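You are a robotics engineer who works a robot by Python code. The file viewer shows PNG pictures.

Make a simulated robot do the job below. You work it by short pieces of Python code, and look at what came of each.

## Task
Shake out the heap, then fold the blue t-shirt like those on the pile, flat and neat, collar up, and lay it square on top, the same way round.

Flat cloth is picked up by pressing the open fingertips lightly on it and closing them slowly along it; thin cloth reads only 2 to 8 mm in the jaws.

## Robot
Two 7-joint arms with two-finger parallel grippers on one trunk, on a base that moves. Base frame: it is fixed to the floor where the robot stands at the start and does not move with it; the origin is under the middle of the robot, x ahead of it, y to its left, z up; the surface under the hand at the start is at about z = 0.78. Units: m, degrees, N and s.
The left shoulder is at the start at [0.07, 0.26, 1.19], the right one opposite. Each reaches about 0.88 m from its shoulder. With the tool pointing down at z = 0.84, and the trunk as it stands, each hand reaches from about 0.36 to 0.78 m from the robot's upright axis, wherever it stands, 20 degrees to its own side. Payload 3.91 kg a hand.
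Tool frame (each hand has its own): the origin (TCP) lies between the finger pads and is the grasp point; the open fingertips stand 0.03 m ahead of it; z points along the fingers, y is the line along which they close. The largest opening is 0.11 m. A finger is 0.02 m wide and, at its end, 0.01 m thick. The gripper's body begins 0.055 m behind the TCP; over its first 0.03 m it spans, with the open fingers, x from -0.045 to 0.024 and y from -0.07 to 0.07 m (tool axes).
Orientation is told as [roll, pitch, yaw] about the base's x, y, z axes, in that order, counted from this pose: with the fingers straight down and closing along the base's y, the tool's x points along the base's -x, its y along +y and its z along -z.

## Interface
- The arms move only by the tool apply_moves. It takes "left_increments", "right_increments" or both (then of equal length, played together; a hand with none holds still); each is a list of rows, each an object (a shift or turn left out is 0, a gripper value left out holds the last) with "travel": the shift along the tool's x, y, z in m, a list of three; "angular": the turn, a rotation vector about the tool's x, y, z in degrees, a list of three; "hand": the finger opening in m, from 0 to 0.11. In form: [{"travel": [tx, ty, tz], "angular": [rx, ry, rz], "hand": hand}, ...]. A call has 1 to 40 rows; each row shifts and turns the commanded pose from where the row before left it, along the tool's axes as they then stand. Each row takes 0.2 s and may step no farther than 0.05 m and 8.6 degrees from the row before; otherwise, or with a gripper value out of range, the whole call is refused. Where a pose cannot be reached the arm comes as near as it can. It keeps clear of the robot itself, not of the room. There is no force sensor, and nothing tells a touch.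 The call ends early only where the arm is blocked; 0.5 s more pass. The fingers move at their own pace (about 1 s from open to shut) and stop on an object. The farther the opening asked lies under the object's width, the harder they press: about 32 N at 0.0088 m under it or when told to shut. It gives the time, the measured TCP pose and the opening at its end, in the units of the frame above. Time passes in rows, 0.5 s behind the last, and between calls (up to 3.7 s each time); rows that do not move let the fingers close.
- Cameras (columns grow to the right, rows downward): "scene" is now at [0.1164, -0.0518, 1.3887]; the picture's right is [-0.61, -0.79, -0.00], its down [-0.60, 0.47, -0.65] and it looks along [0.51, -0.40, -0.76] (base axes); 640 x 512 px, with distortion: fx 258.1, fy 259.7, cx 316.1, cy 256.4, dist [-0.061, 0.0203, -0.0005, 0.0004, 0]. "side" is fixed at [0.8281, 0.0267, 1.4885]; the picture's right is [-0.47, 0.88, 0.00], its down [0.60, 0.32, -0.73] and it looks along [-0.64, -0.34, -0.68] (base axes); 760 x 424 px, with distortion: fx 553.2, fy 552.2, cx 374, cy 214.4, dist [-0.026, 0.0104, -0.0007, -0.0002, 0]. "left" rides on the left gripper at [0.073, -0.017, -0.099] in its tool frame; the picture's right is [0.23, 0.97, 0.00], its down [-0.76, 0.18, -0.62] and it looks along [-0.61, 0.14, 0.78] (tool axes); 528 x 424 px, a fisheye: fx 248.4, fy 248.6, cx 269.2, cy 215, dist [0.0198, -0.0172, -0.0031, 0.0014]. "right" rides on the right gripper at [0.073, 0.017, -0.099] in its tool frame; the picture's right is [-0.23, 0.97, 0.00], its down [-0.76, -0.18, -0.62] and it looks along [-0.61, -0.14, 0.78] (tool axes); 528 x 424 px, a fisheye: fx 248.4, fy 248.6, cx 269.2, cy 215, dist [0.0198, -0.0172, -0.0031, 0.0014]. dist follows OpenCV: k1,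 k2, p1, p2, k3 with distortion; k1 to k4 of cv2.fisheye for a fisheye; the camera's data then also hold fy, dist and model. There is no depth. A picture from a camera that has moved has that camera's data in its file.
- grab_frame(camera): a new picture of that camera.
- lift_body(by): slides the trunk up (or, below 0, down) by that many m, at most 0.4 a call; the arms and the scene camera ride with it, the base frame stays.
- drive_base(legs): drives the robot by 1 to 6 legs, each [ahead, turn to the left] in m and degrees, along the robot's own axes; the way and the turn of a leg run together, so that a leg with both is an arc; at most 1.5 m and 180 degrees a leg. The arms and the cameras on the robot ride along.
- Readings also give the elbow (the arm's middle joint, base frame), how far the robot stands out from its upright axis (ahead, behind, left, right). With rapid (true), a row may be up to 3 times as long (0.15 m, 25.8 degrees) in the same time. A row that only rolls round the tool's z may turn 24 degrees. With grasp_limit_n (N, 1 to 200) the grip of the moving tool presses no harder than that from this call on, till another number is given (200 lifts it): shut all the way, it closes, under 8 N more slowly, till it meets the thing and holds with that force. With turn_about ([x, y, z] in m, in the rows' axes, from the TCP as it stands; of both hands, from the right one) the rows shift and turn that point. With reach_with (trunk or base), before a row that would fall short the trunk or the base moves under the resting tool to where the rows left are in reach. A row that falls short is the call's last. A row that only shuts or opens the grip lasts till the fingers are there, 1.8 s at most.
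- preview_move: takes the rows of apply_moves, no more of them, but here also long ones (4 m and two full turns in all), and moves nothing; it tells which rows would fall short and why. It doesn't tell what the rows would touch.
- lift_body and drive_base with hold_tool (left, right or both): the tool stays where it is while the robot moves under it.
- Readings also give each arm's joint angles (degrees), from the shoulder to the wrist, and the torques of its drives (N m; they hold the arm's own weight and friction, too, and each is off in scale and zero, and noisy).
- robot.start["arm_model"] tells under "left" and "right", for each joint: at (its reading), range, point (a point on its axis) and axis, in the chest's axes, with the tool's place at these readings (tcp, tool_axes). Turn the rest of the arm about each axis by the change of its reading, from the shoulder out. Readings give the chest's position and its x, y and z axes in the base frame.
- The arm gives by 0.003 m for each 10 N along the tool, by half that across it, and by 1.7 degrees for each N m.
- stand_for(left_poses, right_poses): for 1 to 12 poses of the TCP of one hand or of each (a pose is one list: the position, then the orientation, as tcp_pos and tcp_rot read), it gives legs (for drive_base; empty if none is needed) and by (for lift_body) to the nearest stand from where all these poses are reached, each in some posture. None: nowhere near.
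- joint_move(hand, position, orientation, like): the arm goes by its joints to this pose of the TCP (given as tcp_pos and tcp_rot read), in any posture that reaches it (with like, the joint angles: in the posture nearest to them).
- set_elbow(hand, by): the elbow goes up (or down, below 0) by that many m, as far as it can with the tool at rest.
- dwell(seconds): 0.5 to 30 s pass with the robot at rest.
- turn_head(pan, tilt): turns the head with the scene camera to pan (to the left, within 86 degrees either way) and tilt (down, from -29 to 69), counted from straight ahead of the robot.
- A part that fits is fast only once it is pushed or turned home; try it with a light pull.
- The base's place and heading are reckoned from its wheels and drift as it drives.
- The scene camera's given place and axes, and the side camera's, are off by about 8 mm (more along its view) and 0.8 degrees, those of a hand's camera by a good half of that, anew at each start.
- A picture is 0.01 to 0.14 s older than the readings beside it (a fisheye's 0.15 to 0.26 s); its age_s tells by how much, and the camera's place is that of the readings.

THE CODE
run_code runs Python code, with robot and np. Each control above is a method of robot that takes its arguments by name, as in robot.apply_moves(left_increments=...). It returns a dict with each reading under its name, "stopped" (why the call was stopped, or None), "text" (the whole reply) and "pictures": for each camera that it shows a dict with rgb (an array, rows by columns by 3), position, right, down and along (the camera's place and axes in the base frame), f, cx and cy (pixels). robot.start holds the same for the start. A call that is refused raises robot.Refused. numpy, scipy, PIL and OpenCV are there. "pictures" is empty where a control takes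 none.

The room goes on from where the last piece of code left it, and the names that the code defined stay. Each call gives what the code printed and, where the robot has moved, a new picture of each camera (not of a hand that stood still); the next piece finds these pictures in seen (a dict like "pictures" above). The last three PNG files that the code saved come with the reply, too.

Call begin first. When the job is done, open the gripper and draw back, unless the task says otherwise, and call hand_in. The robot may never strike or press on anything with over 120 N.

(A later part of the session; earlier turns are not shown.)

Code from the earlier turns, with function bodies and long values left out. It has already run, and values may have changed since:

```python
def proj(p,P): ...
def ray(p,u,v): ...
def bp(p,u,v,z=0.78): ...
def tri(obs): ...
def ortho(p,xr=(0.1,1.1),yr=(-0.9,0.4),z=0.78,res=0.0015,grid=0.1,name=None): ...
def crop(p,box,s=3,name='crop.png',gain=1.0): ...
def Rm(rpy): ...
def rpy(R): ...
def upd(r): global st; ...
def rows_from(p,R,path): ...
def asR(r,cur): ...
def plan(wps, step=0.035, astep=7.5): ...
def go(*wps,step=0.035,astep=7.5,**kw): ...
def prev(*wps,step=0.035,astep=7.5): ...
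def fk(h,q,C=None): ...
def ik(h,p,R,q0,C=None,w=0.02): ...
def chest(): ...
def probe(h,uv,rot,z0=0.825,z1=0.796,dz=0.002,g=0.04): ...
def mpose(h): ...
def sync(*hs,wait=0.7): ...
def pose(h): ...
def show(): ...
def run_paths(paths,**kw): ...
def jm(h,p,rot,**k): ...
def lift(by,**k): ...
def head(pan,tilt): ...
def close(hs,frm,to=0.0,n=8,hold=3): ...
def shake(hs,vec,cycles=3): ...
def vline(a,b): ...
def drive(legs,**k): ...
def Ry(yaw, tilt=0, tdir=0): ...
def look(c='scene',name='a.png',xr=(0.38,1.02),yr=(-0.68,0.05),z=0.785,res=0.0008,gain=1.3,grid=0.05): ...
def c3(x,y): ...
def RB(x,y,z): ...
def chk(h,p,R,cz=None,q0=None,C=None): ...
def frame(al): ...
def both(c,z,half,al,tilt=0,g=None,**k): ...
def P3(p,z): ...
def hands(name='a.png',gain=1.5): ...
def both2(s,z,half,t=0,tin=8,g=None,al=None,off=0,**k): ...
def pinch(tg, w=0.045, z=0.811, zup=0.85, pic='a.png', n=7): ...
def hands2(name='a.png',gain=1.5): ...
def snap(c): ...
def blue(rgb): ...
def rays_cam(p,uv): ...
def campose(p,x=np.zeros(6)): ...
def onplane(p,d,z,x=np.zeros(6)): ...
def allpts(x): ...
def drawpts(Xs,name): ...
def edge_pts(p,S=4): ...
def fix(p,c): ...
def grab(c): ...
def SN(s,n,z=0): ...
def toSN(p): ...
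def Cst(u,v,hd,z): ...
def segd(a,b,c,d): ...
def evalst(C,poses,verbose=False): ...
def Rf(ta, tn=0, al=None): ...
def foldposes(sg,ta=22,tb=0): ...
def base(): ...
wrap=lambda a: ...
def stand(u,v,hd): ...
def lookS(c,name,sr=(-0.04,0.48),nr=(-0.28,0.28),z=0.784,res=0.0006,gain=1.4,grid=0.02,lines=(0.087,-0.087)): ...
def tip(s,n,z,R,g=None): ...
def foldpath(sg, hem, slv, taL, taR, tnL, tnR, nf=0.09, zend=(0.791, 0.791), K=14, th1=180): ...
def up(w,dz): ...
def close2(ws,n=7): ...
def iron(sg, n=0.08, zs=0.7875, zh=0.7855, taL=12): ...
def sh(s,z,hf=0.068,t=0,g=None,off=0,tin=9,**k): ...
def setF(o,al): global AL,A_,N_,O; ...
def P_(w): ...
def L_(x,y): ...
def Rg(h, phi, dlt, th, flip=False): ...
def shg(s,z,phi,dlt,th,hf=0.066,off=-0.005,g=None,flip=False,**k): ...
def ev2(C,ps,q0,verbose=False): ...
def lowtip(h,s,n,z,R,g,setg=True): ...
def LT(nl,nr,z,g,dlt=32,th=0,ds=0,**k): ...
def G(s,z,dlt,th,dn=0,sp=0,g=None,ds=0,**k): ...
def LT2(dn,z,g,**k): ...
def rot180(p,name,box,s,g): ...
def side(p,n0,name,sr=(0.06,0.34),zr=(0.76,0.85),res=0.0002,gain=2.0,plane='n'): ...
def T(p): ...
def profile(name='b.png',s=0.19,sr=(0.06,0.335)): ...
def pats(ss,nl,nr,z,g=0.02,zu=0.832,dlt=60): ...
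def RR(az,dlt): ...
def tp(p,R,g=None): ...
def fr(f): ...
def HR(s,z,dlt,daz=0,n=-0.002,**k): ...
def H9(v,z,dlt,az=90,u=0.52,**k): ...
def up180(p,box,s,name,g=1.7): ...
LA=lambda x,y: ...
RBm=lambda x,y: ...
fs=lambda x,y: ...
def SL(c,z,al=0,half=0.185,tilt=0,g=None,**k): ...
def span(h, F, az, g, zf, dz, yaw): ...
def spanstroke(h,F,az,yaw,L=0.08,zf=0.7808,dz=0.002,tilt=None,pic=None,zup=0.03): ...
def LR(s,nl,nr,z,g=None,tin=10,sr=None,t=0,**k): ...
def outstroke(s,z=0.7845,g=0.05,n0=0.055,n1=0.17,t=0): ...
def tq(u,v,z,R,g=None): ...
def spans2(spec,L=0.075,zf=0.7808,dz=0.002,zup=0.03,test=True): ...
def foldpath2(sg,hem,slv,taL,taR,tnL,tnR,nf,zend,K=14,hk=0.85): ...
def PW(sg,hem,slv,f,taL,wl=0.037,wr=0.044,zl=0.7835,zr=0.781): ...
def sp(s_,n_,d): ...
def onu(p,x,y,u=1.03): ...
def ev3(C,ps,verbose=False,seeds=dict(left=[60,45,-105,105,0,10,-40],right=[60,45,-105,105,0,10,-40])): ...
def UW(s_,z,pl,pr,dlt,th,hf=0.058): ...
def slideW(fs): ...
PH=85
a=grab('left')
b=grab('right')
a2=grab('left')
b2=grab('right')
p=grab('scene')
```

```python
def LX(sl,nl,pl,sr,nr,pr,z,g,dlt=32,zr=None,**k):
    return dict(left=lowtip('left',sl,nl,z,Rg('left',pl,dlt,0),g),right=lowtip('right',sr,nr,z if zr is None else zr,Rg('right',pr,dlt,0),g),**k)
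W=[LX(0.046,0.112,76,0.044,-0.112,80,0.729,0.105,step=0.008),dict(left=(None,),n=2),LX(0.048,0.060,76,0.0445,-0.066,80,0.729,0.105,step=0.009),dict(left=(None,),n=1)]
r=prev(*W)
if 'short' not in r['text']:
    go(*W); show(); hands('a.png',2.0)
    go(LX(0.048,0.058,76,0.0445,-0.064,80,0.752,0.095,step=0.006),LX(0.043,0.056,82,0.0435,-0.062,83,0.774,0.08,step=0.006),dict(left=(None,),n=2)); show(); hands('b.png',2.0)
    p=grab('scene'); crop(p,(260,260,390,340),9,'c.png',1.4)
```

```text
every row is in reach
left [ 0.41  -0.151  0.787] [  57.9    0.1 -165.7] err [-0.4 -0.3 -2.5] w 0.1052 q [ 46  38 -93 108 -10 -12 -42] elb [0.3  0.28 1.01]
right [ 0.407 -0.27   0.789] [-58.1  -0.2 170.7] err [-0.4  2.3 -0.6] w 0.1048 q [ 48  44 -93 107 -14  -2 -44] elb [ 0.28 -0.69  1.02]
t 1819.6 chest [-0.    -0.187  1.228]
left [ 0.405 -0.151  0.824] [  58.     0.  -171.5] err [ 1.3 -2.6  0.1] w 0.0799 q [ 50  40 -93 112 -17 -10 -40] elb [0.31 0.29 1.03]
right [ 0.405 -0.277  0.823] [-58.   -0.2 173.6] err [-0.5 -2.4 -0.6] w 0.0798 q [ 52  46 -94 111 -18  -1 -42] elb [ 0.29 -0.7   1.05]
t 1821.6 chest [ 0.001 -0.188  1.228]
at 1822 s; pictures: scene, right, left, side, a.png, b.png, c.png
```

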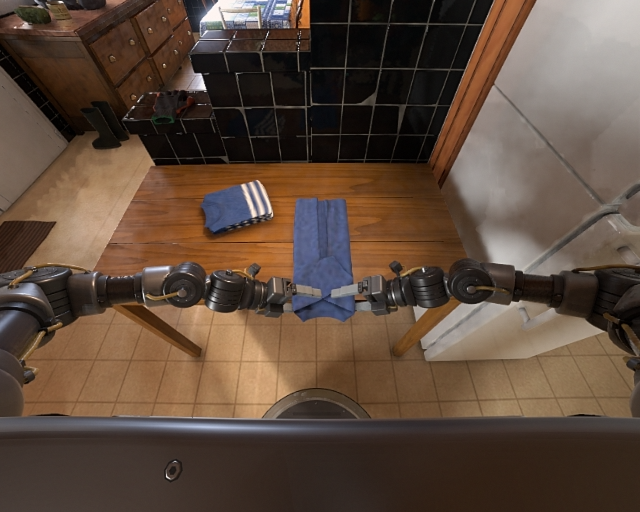

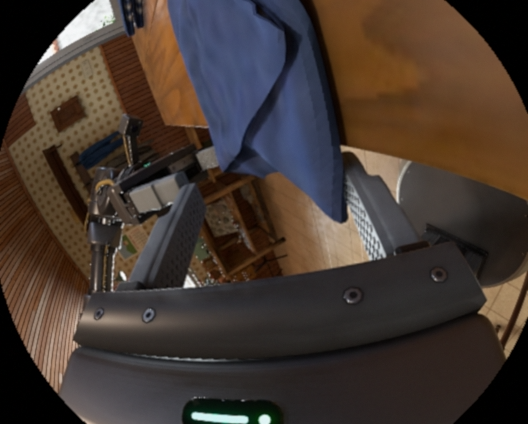

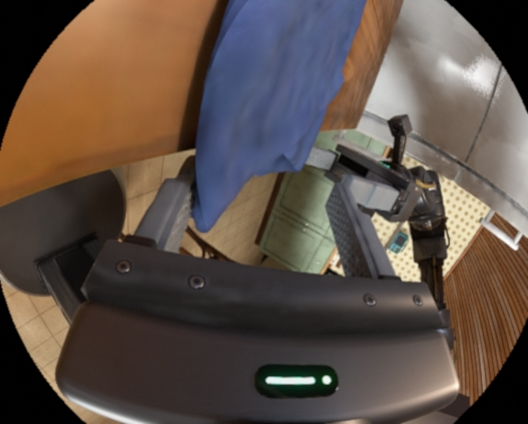

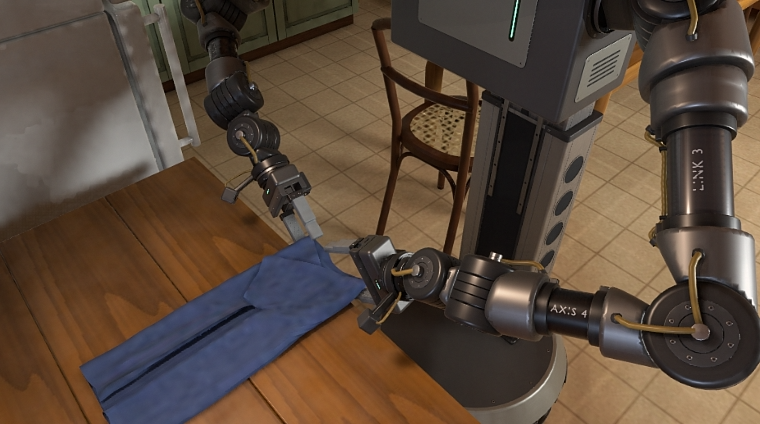

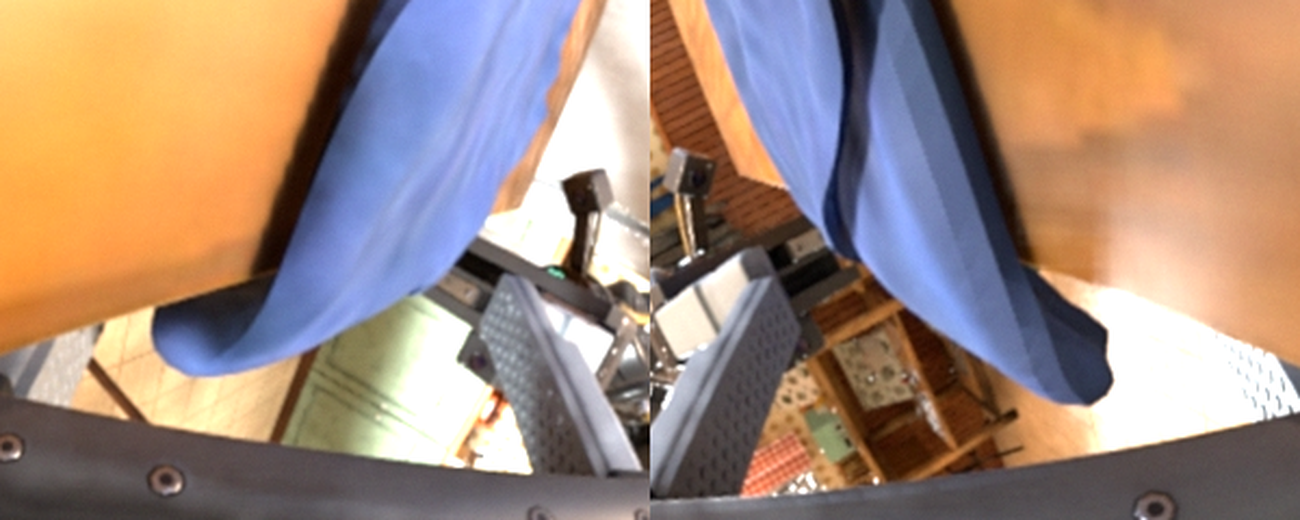

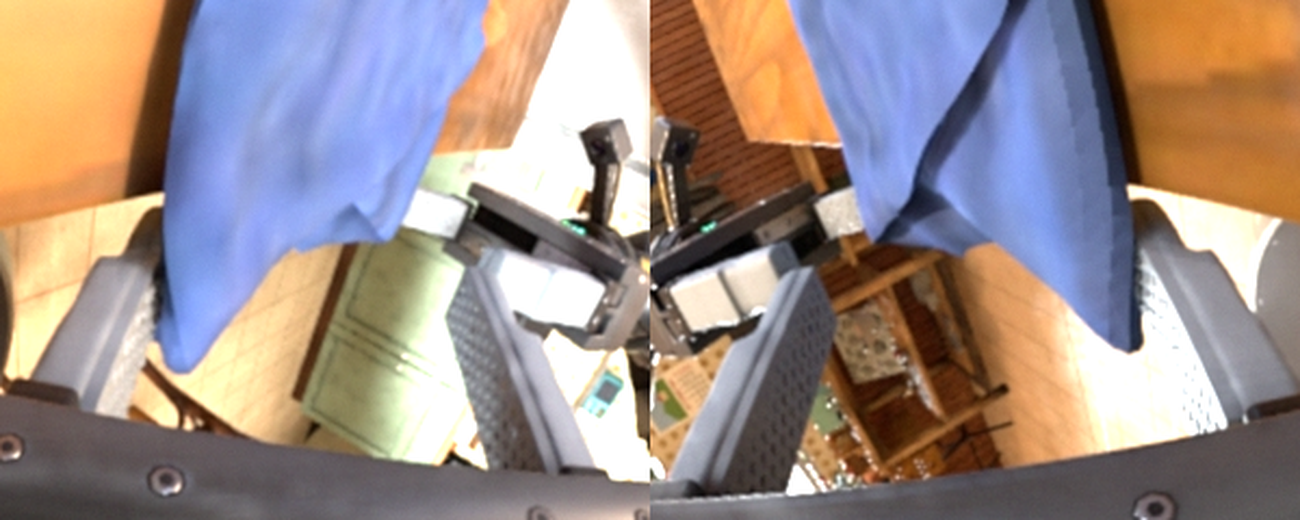

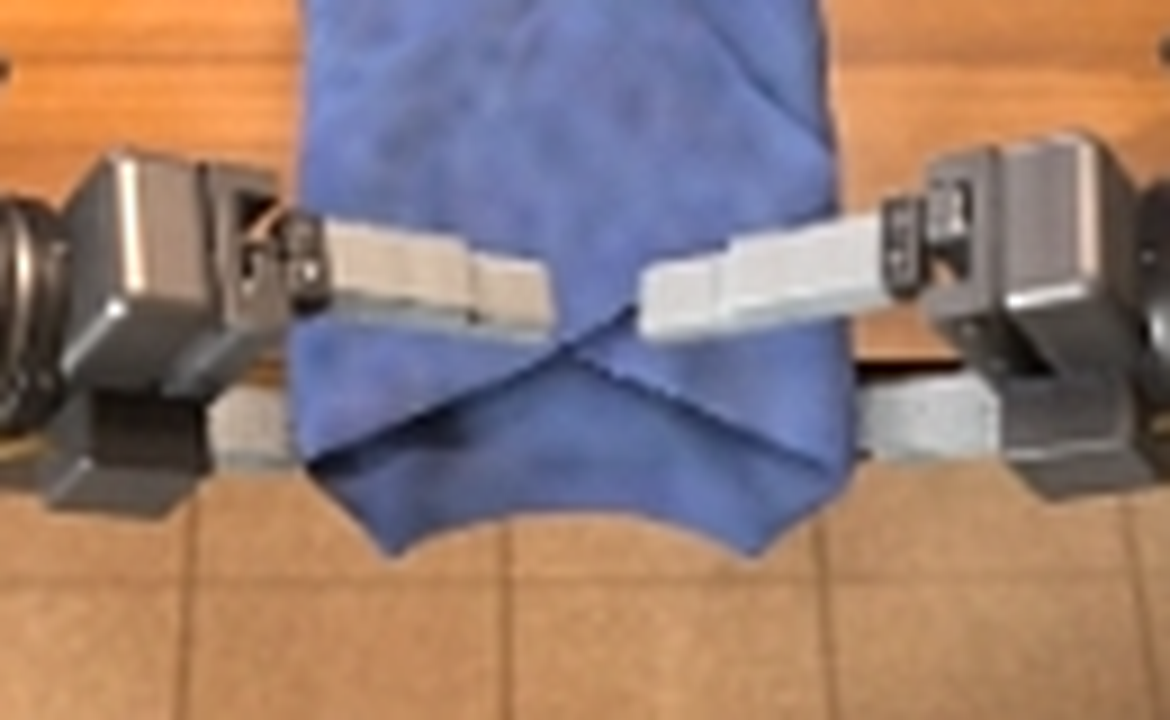

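```python
W=[LX(0.042,0.055,85,0.0435,-0.061,85,0.776,g) for g in (0.07,0.06,0.05,0.04,0.032,0.024,0.016,0.008)]
go(*W,dict(left=(None,None,0.0),right=(None,None,0.0),n=3)); show(); hands('b.png',2.0)
p=grab('scene'); crop(p,(260,260,390,340),9,'c.png',1.4)
for h in('left','right'):
    P_,R_=pose(h); print(h,np.round(toSN(P_+R_[:,2]*0.03),4),(P_+R_[:,2]*0.03)[2])
```

```text
left [ 0.402 -0.133  0.796] [  58.7    0.4 -174.9] err [ 0.9 -2.4  0.4] w 0.004 q [ 50  41 -95 107 -15  -2 -45] elb [0.31 0.3  1.03]
right [ 0.404 -0.293  0.794] [-58.5   0.  175.7] err [-0.3 -0.1 -0.8] w 0.0076 q [ 50  46 -95 106 -17   6 -47] elb [ 0.29 -0.7   1.04]
t 1829.0 chest [-0.    -0.187  1.227]
left [0.042 0.053] 0.7793921923846258
right [ 0.044 -0.059] 0.7793921923846258
at 1829 s; pictures: scene, right, left, side, b.png, c.png
```

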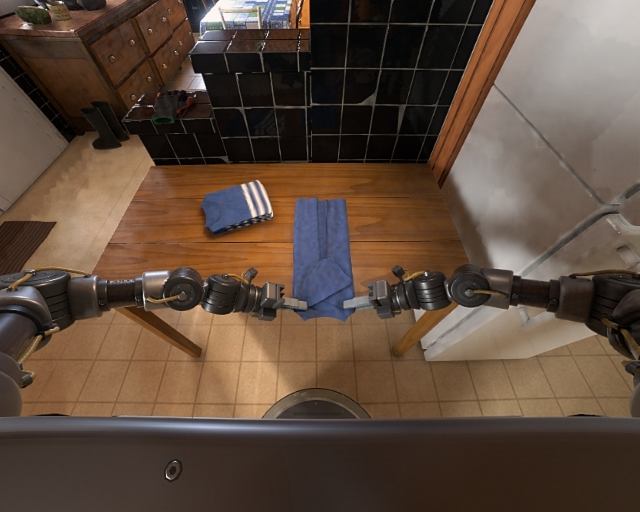

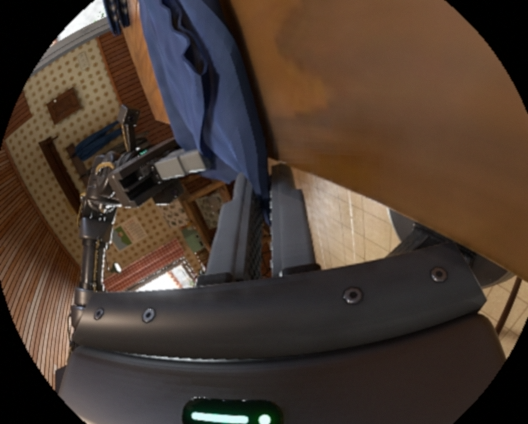

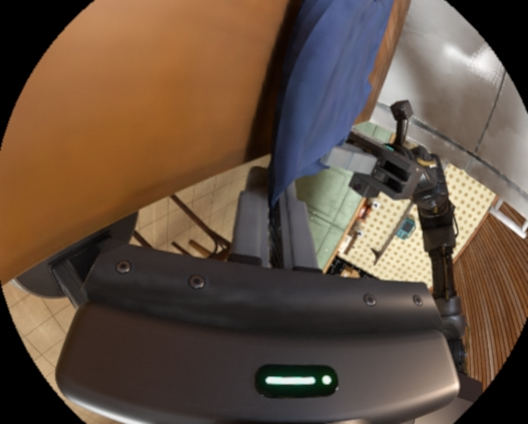

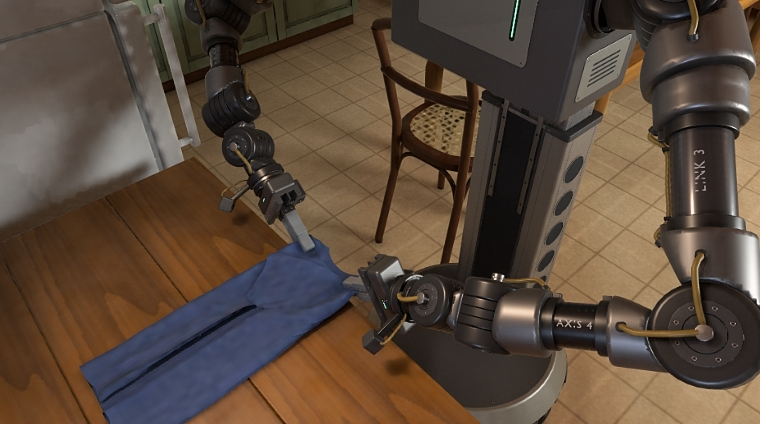

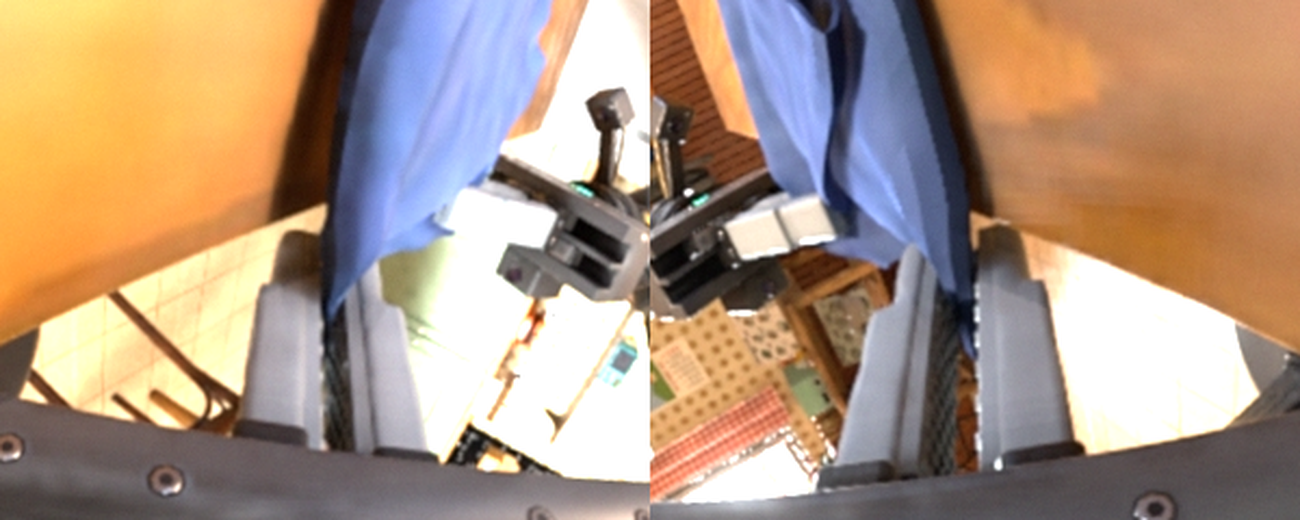

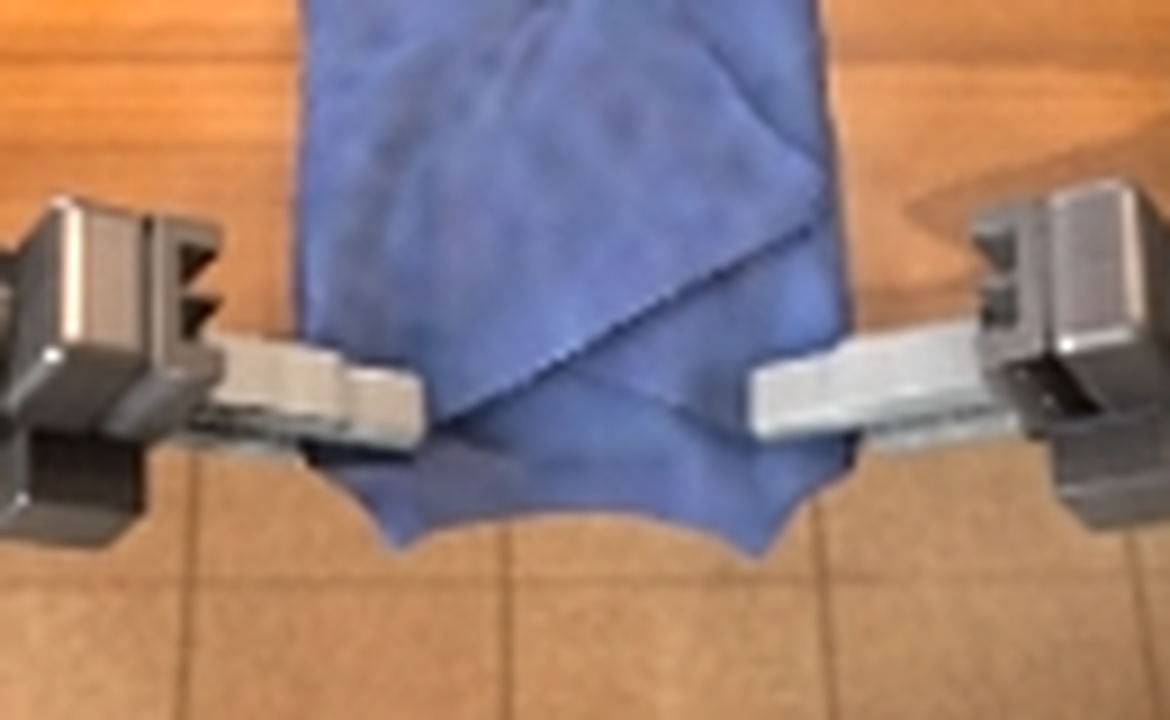

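```python
def G(s,z,dlt,th,dn=0,sp=0,g=None,ds=0,**k):
    return dict(left=tip(s-0.001+ds,0.0535+dn+sp,z,Rg('left',PH,dlt,th),g),right=tip(s+0.001-ds,-0.0595+dn-sp,z,Rg('right',PH,dlt,th),g),**k)
W=[G(0.043,0.80,30,5),G(0.043,0.83,25,20),G(0.043,0.88,18,45),G(0.05,0.93,14,65)]
r=prev(*W,step=0.015,astep=6)
if 'short' not in r['text']:
    go(*W,step=0.015,astep=6); show()
p=grab('side'); crop(p,(60,130,450,424),3.5,'a.png',1.5)
lookS('scene','b.png',sr=(0.0,0.46),nr=(-0.2,0.2),res=0.0006)
```

```text
every row is in reach
left [ 0.408 -0.129  0.939] [  51.6  -59.2 -143.4] err [-1.  -2.4 -0.2] w 0.004 q [ 53  48 -82 120 -20   6  30] elb [0.3  0.33 1.07]
right [ 0.411 -0.298  0.937] [-52.3 -59.5 144.8] err [-1.6 -1.2 -2.7] w 0.0039 q [ 53  54 -81 118 -21  15  27] elb [ 0.27 -0.74  1.08]
t 1832.4 chest [ 0.001 -0.187  1.228]
at 1832 s; pictures: scene, right, left, side, a.png, b.png
```

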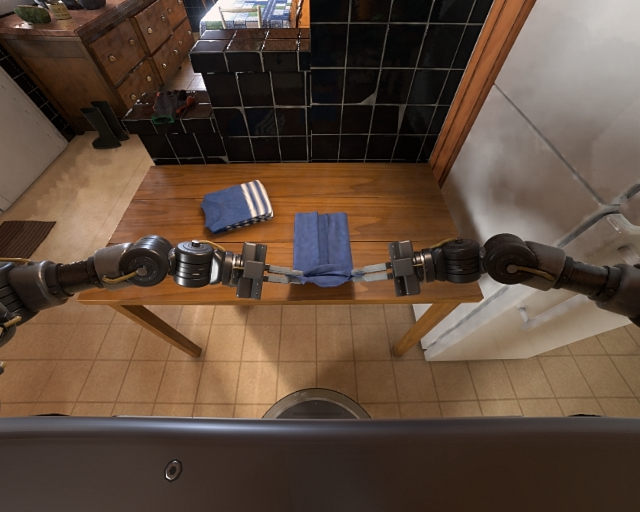

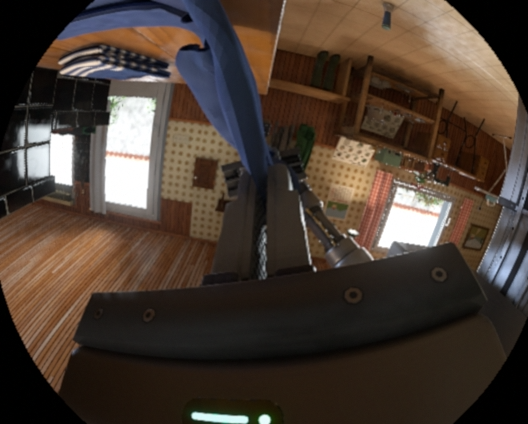

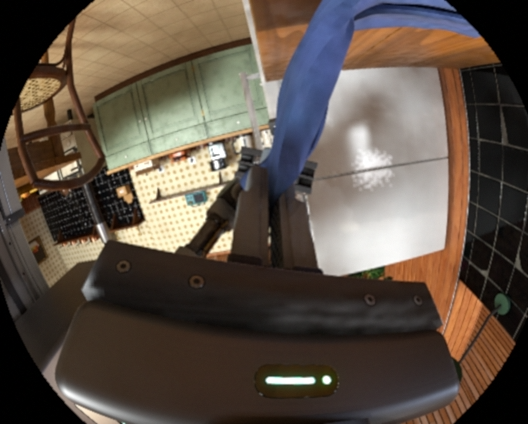

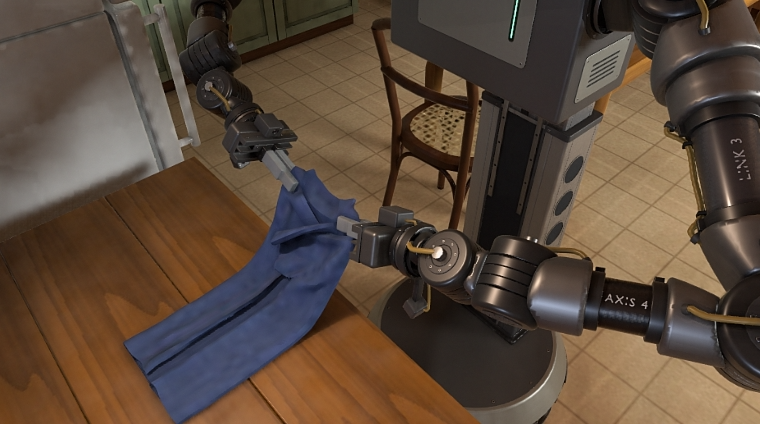

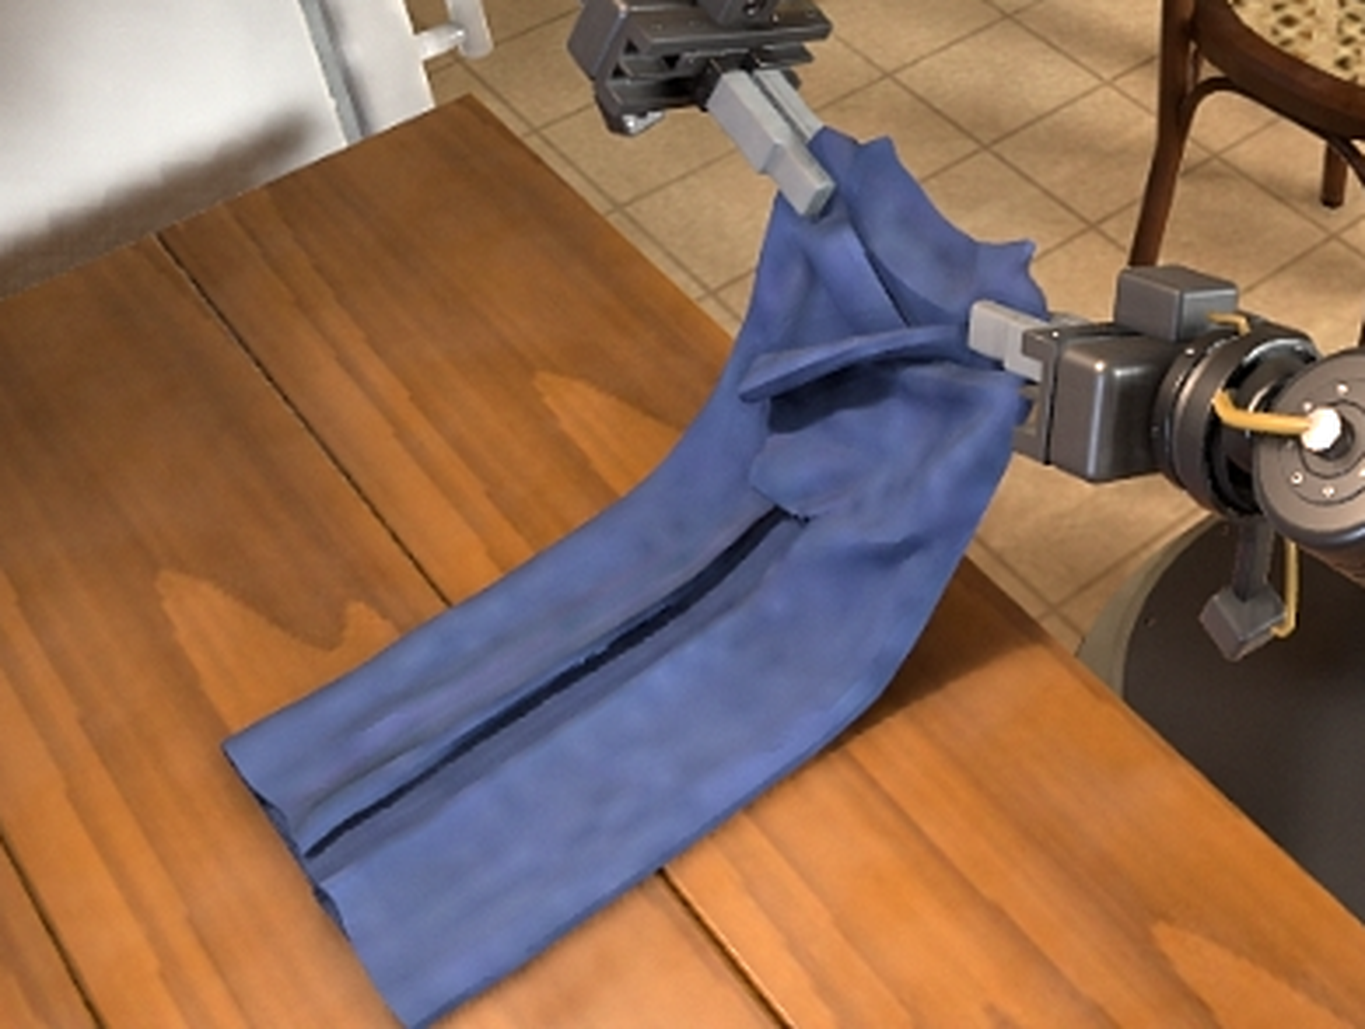

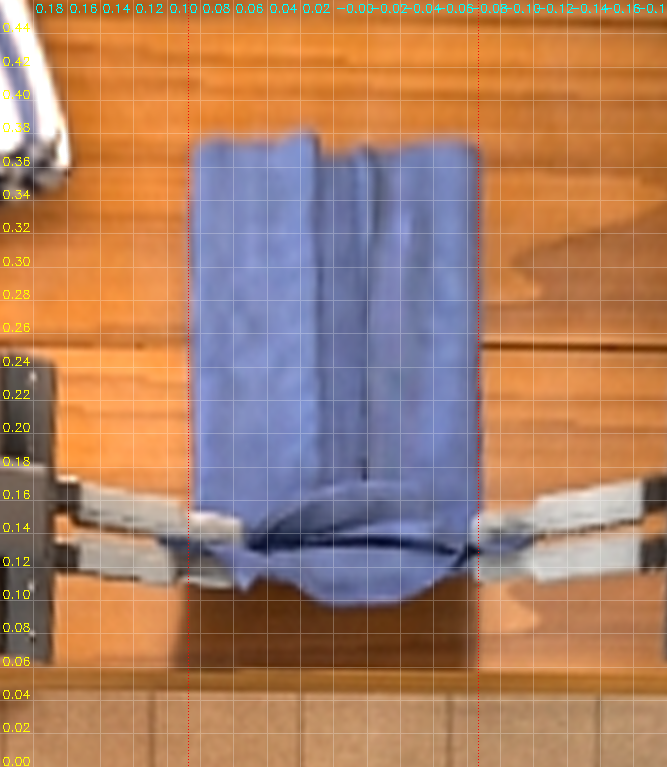

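```python
a=grab('left'); b=grab('right')
crop(a,(220,0,440,200),5,'a.png',1.8); crop(b,(100,0,320,200),5,'b.png',2.2)
p=grab('side'); crop(p,(240,150,380,320),7,'c.png',1.8)
```

```text
at 1832 s; pictures: a.png, b.png, c.png
```

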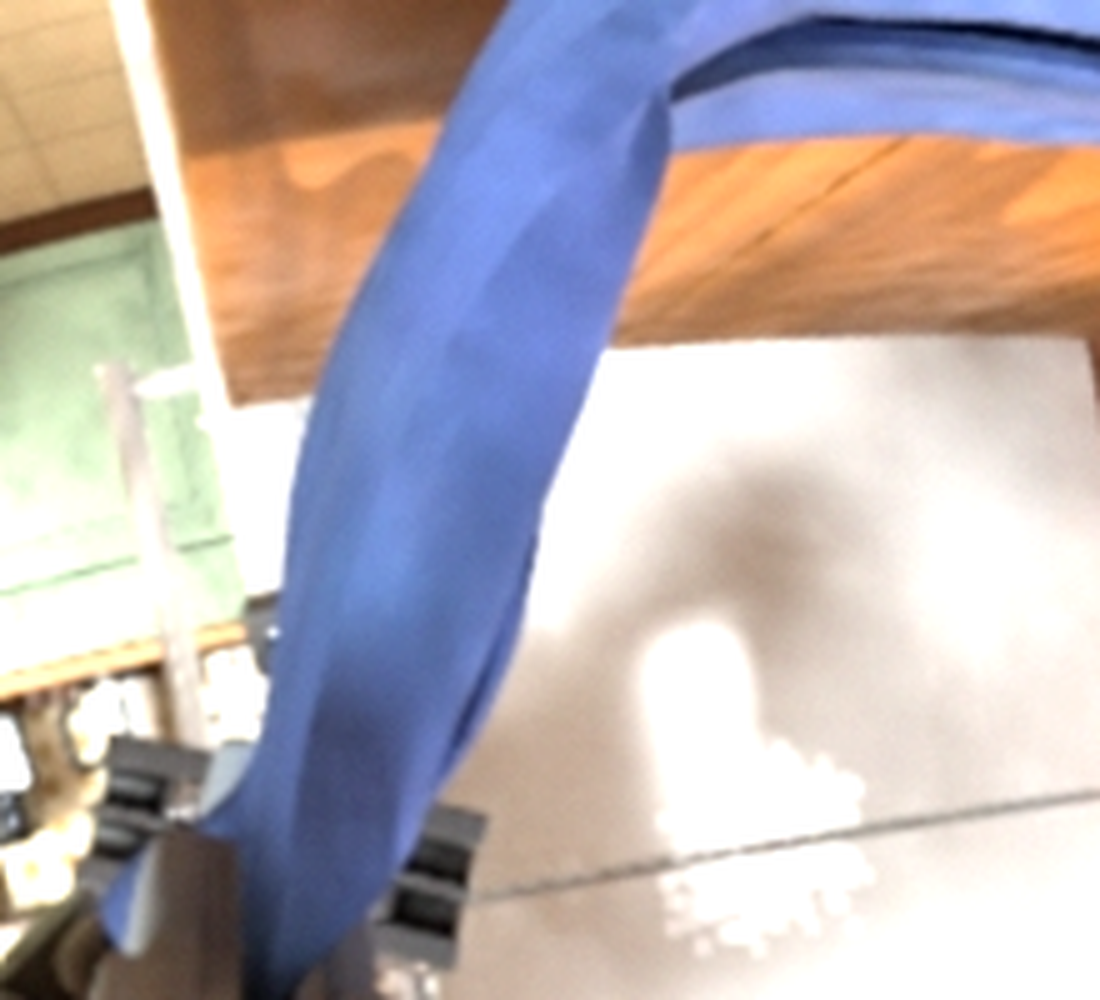

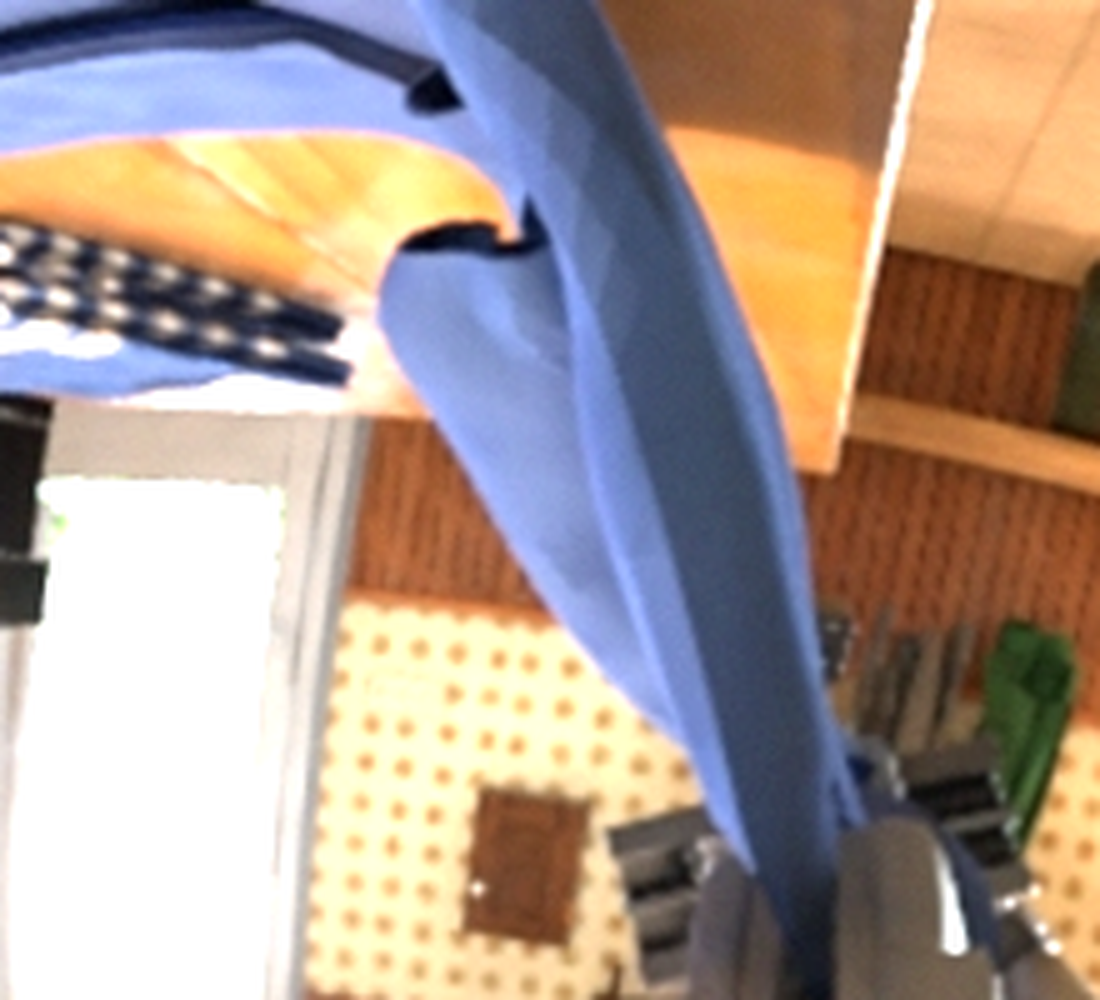

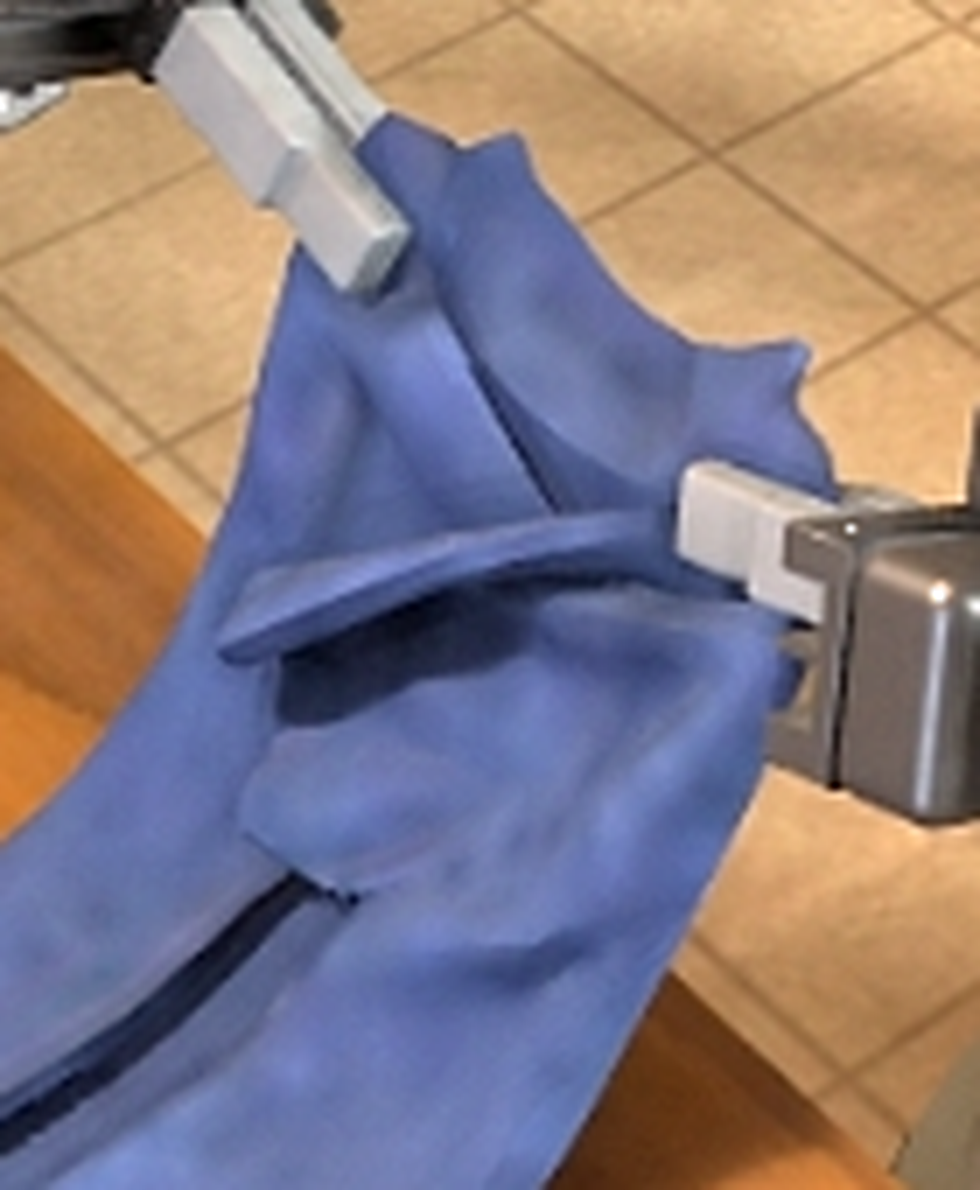

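```python
W=[G(0.02,0.935,14,63,sp=0.002),G(-0.015,0.94,14,62,sp=0.002)]
r=prev(*W)
go(*W,step=0.012,astep=6); show()
lookS('scene','b.png',sr=(0.0,0.44),nr=(-0.2,0.2),res=0.0006)
W1=[G(0.03,0.96,12,75,sp=0.002),G(0.08,0.965,10,90,sp=0.002),G(0.125,0.948,13,108,sp=0.002)]
r=prev(*W1)
go(*W1,step=0.014,astep=6); show()
p=grab('side'); crop(p,(130,130,400,404),4,'a.png',1.7)
hands('c.png',2.0)
```

```text
every row is in reach
left [ 0.346 -0.128  0.948] [  54.8  -57.1 -146.6] err [ 1.6 -2.3 -1.1] w 0.004 q [ 48  52 -82 132 -18  -3  25] elb [0.27 0.35 1.06]
right [ 0.35  -0.301  0.949] [-55.  -56.7 147.5] err [ 2.3 -2.1 -1. ] w 0.0041 q [ 50  59 -83 130 -18   7  23] elb [ 0.24 -0.76  1.09]
t 1834.3 chest [ 0.001 -0.187  1.228]
every row is in reach
left [ 0.487 -0.125  0.957] [-43.6 -64.9 -44.8] err [ 0.8 -1.  -0.1] w 0.004 q [ 59  43 -78 105 -28  20  73] elb [0.33 0.31 1.08]
right [ 0.491 -0.299  0.955] [ 44.1 -64.8  45.1] err [ 1.2 -1.  -2. ] w 0.004 q [ 60  47 -79 102 -28  28  70] elb [ 0.31 -0.71  1.09]
t 1837.2 chest [ 0.001 -0.187  1.228]
at 1838 s; pictures: scene, right, left, side, b.png, a.png, c.png
```

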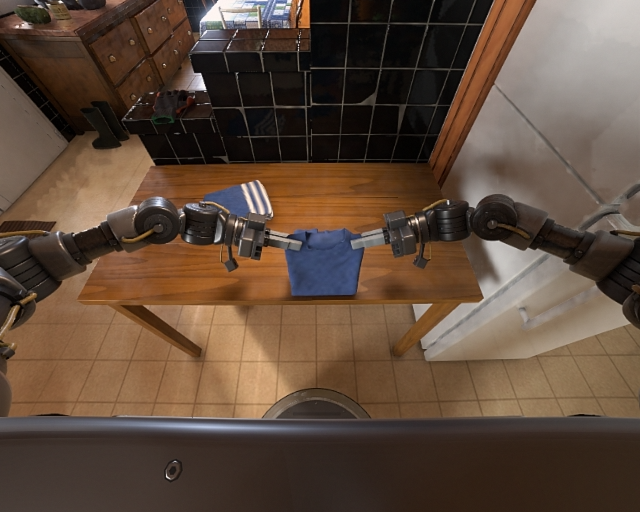

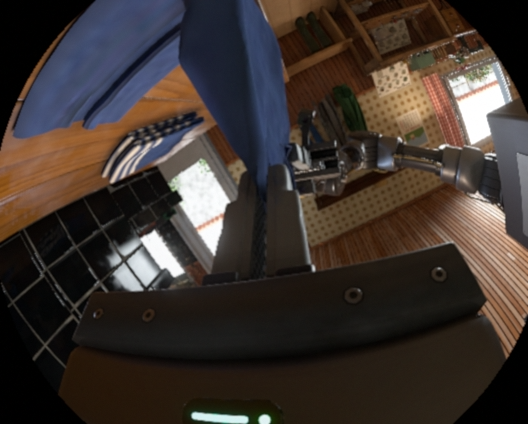

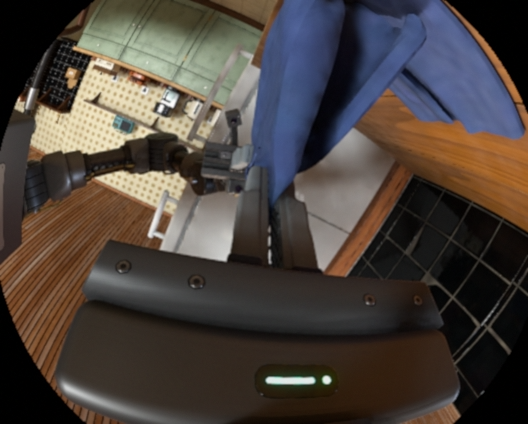

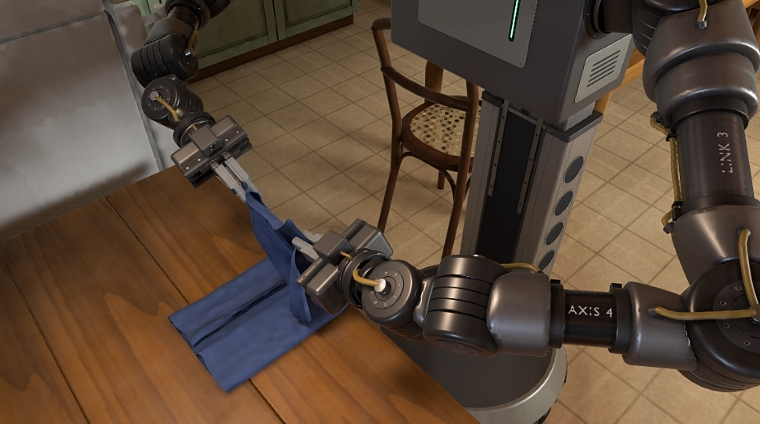

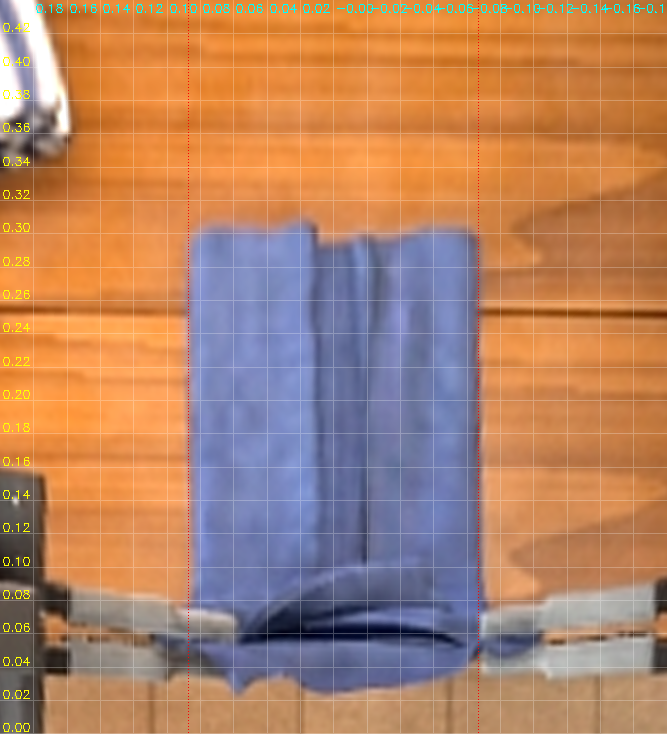

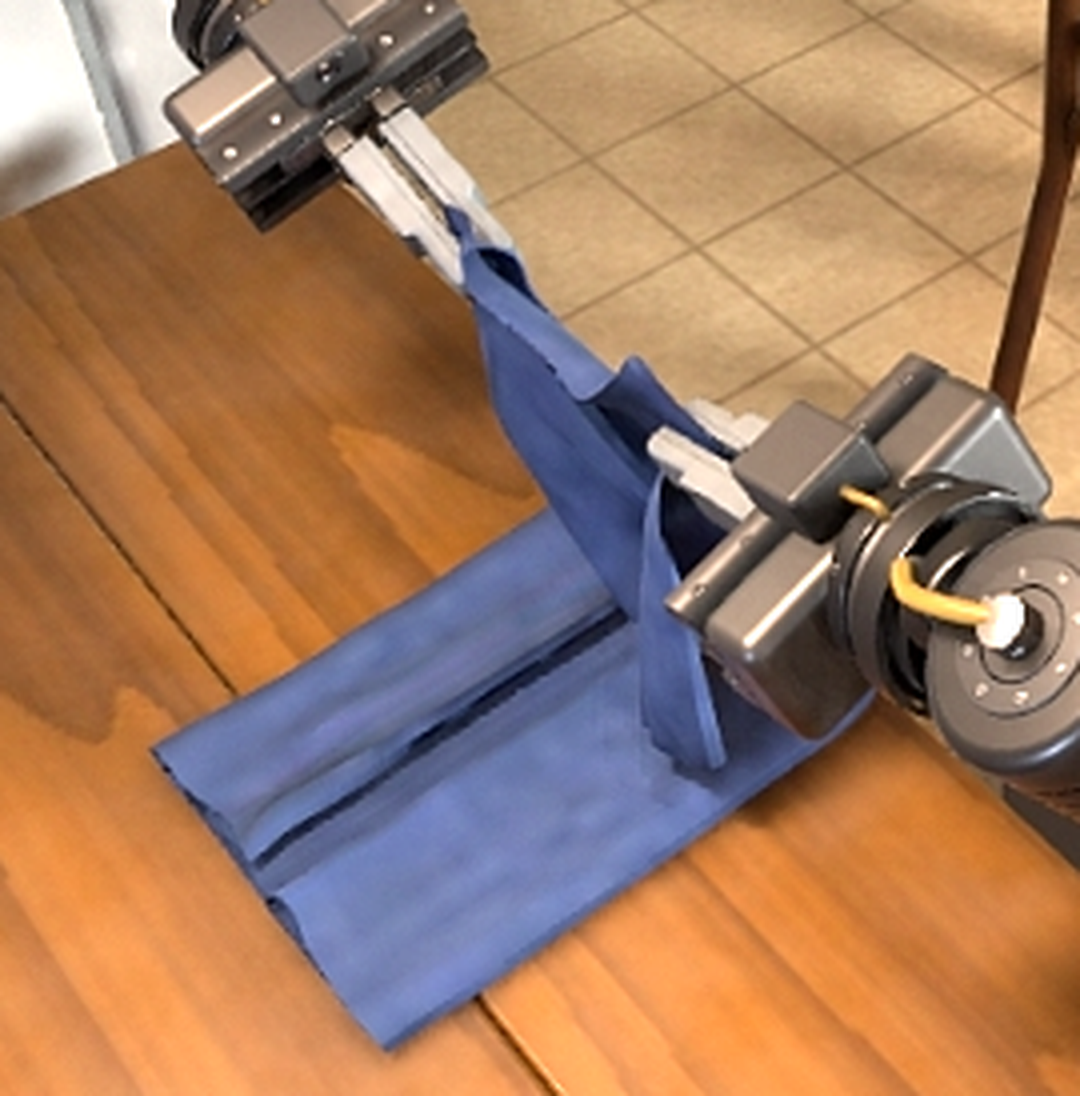

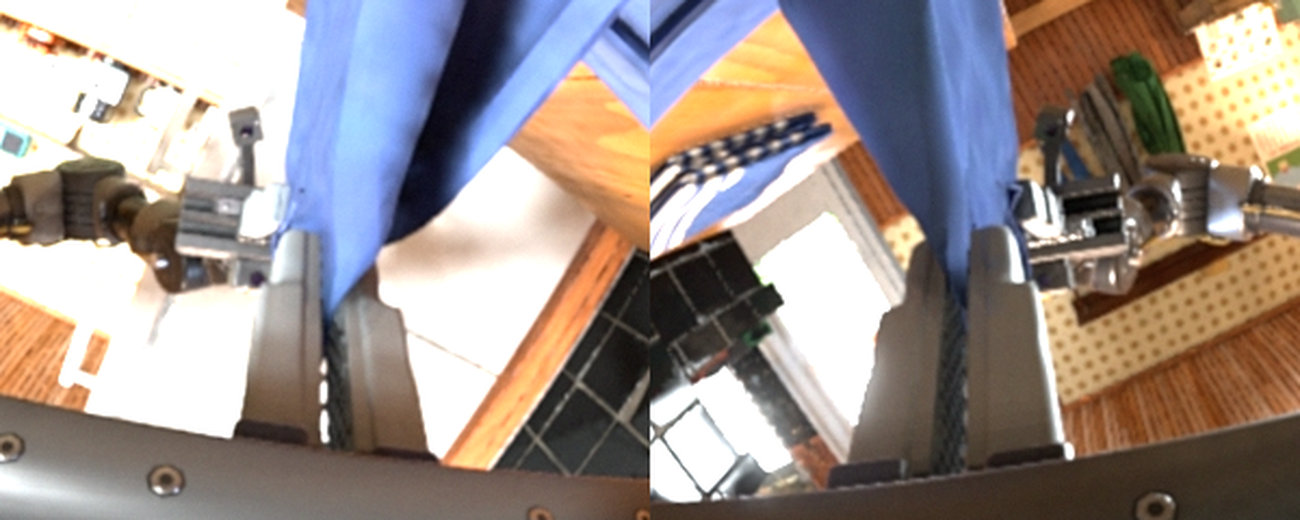

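```python
a=grab('left'); b=grab('right'); p=grab('side')
crop(a,(230,0,528,200),4.4,'a.png',1.9); crop(b,(0,0,320,200),4.2,'b.png',2.3); crop(p,(225,170,350,350),6.5,'c.png',2.0)
for nm,l in [('corner',[(a,412,19),(p,309,321)]),('hemL',[(a,520,133),(p,226,391)]),('hemR',[(b,17,135),(p,168,317)])]:
    r_=tri(l); P=r_[0]; print(nm,r_,np.round(toSN(P),3))
```

```text
corner (array([ 0.508, -0.128,  0.806]), [array([ 9.3, -2.8]), array([-0.8, -4.4])]) [0.146 0.08 ]
hemL (array([ 0.66 , -0.124,  0.781]), [array([ 4.7, -1. ]), array([-1.7, -3.7])]) [0.299 0.083]
hemR (array([ 0.664, -0.283,  0.787]), [array([-0.2,  0.4]), array([0.3, 0.1])]) [ 0.302 -0.077]
at 1838 s; pictures: a.png, b.png, c.png
```

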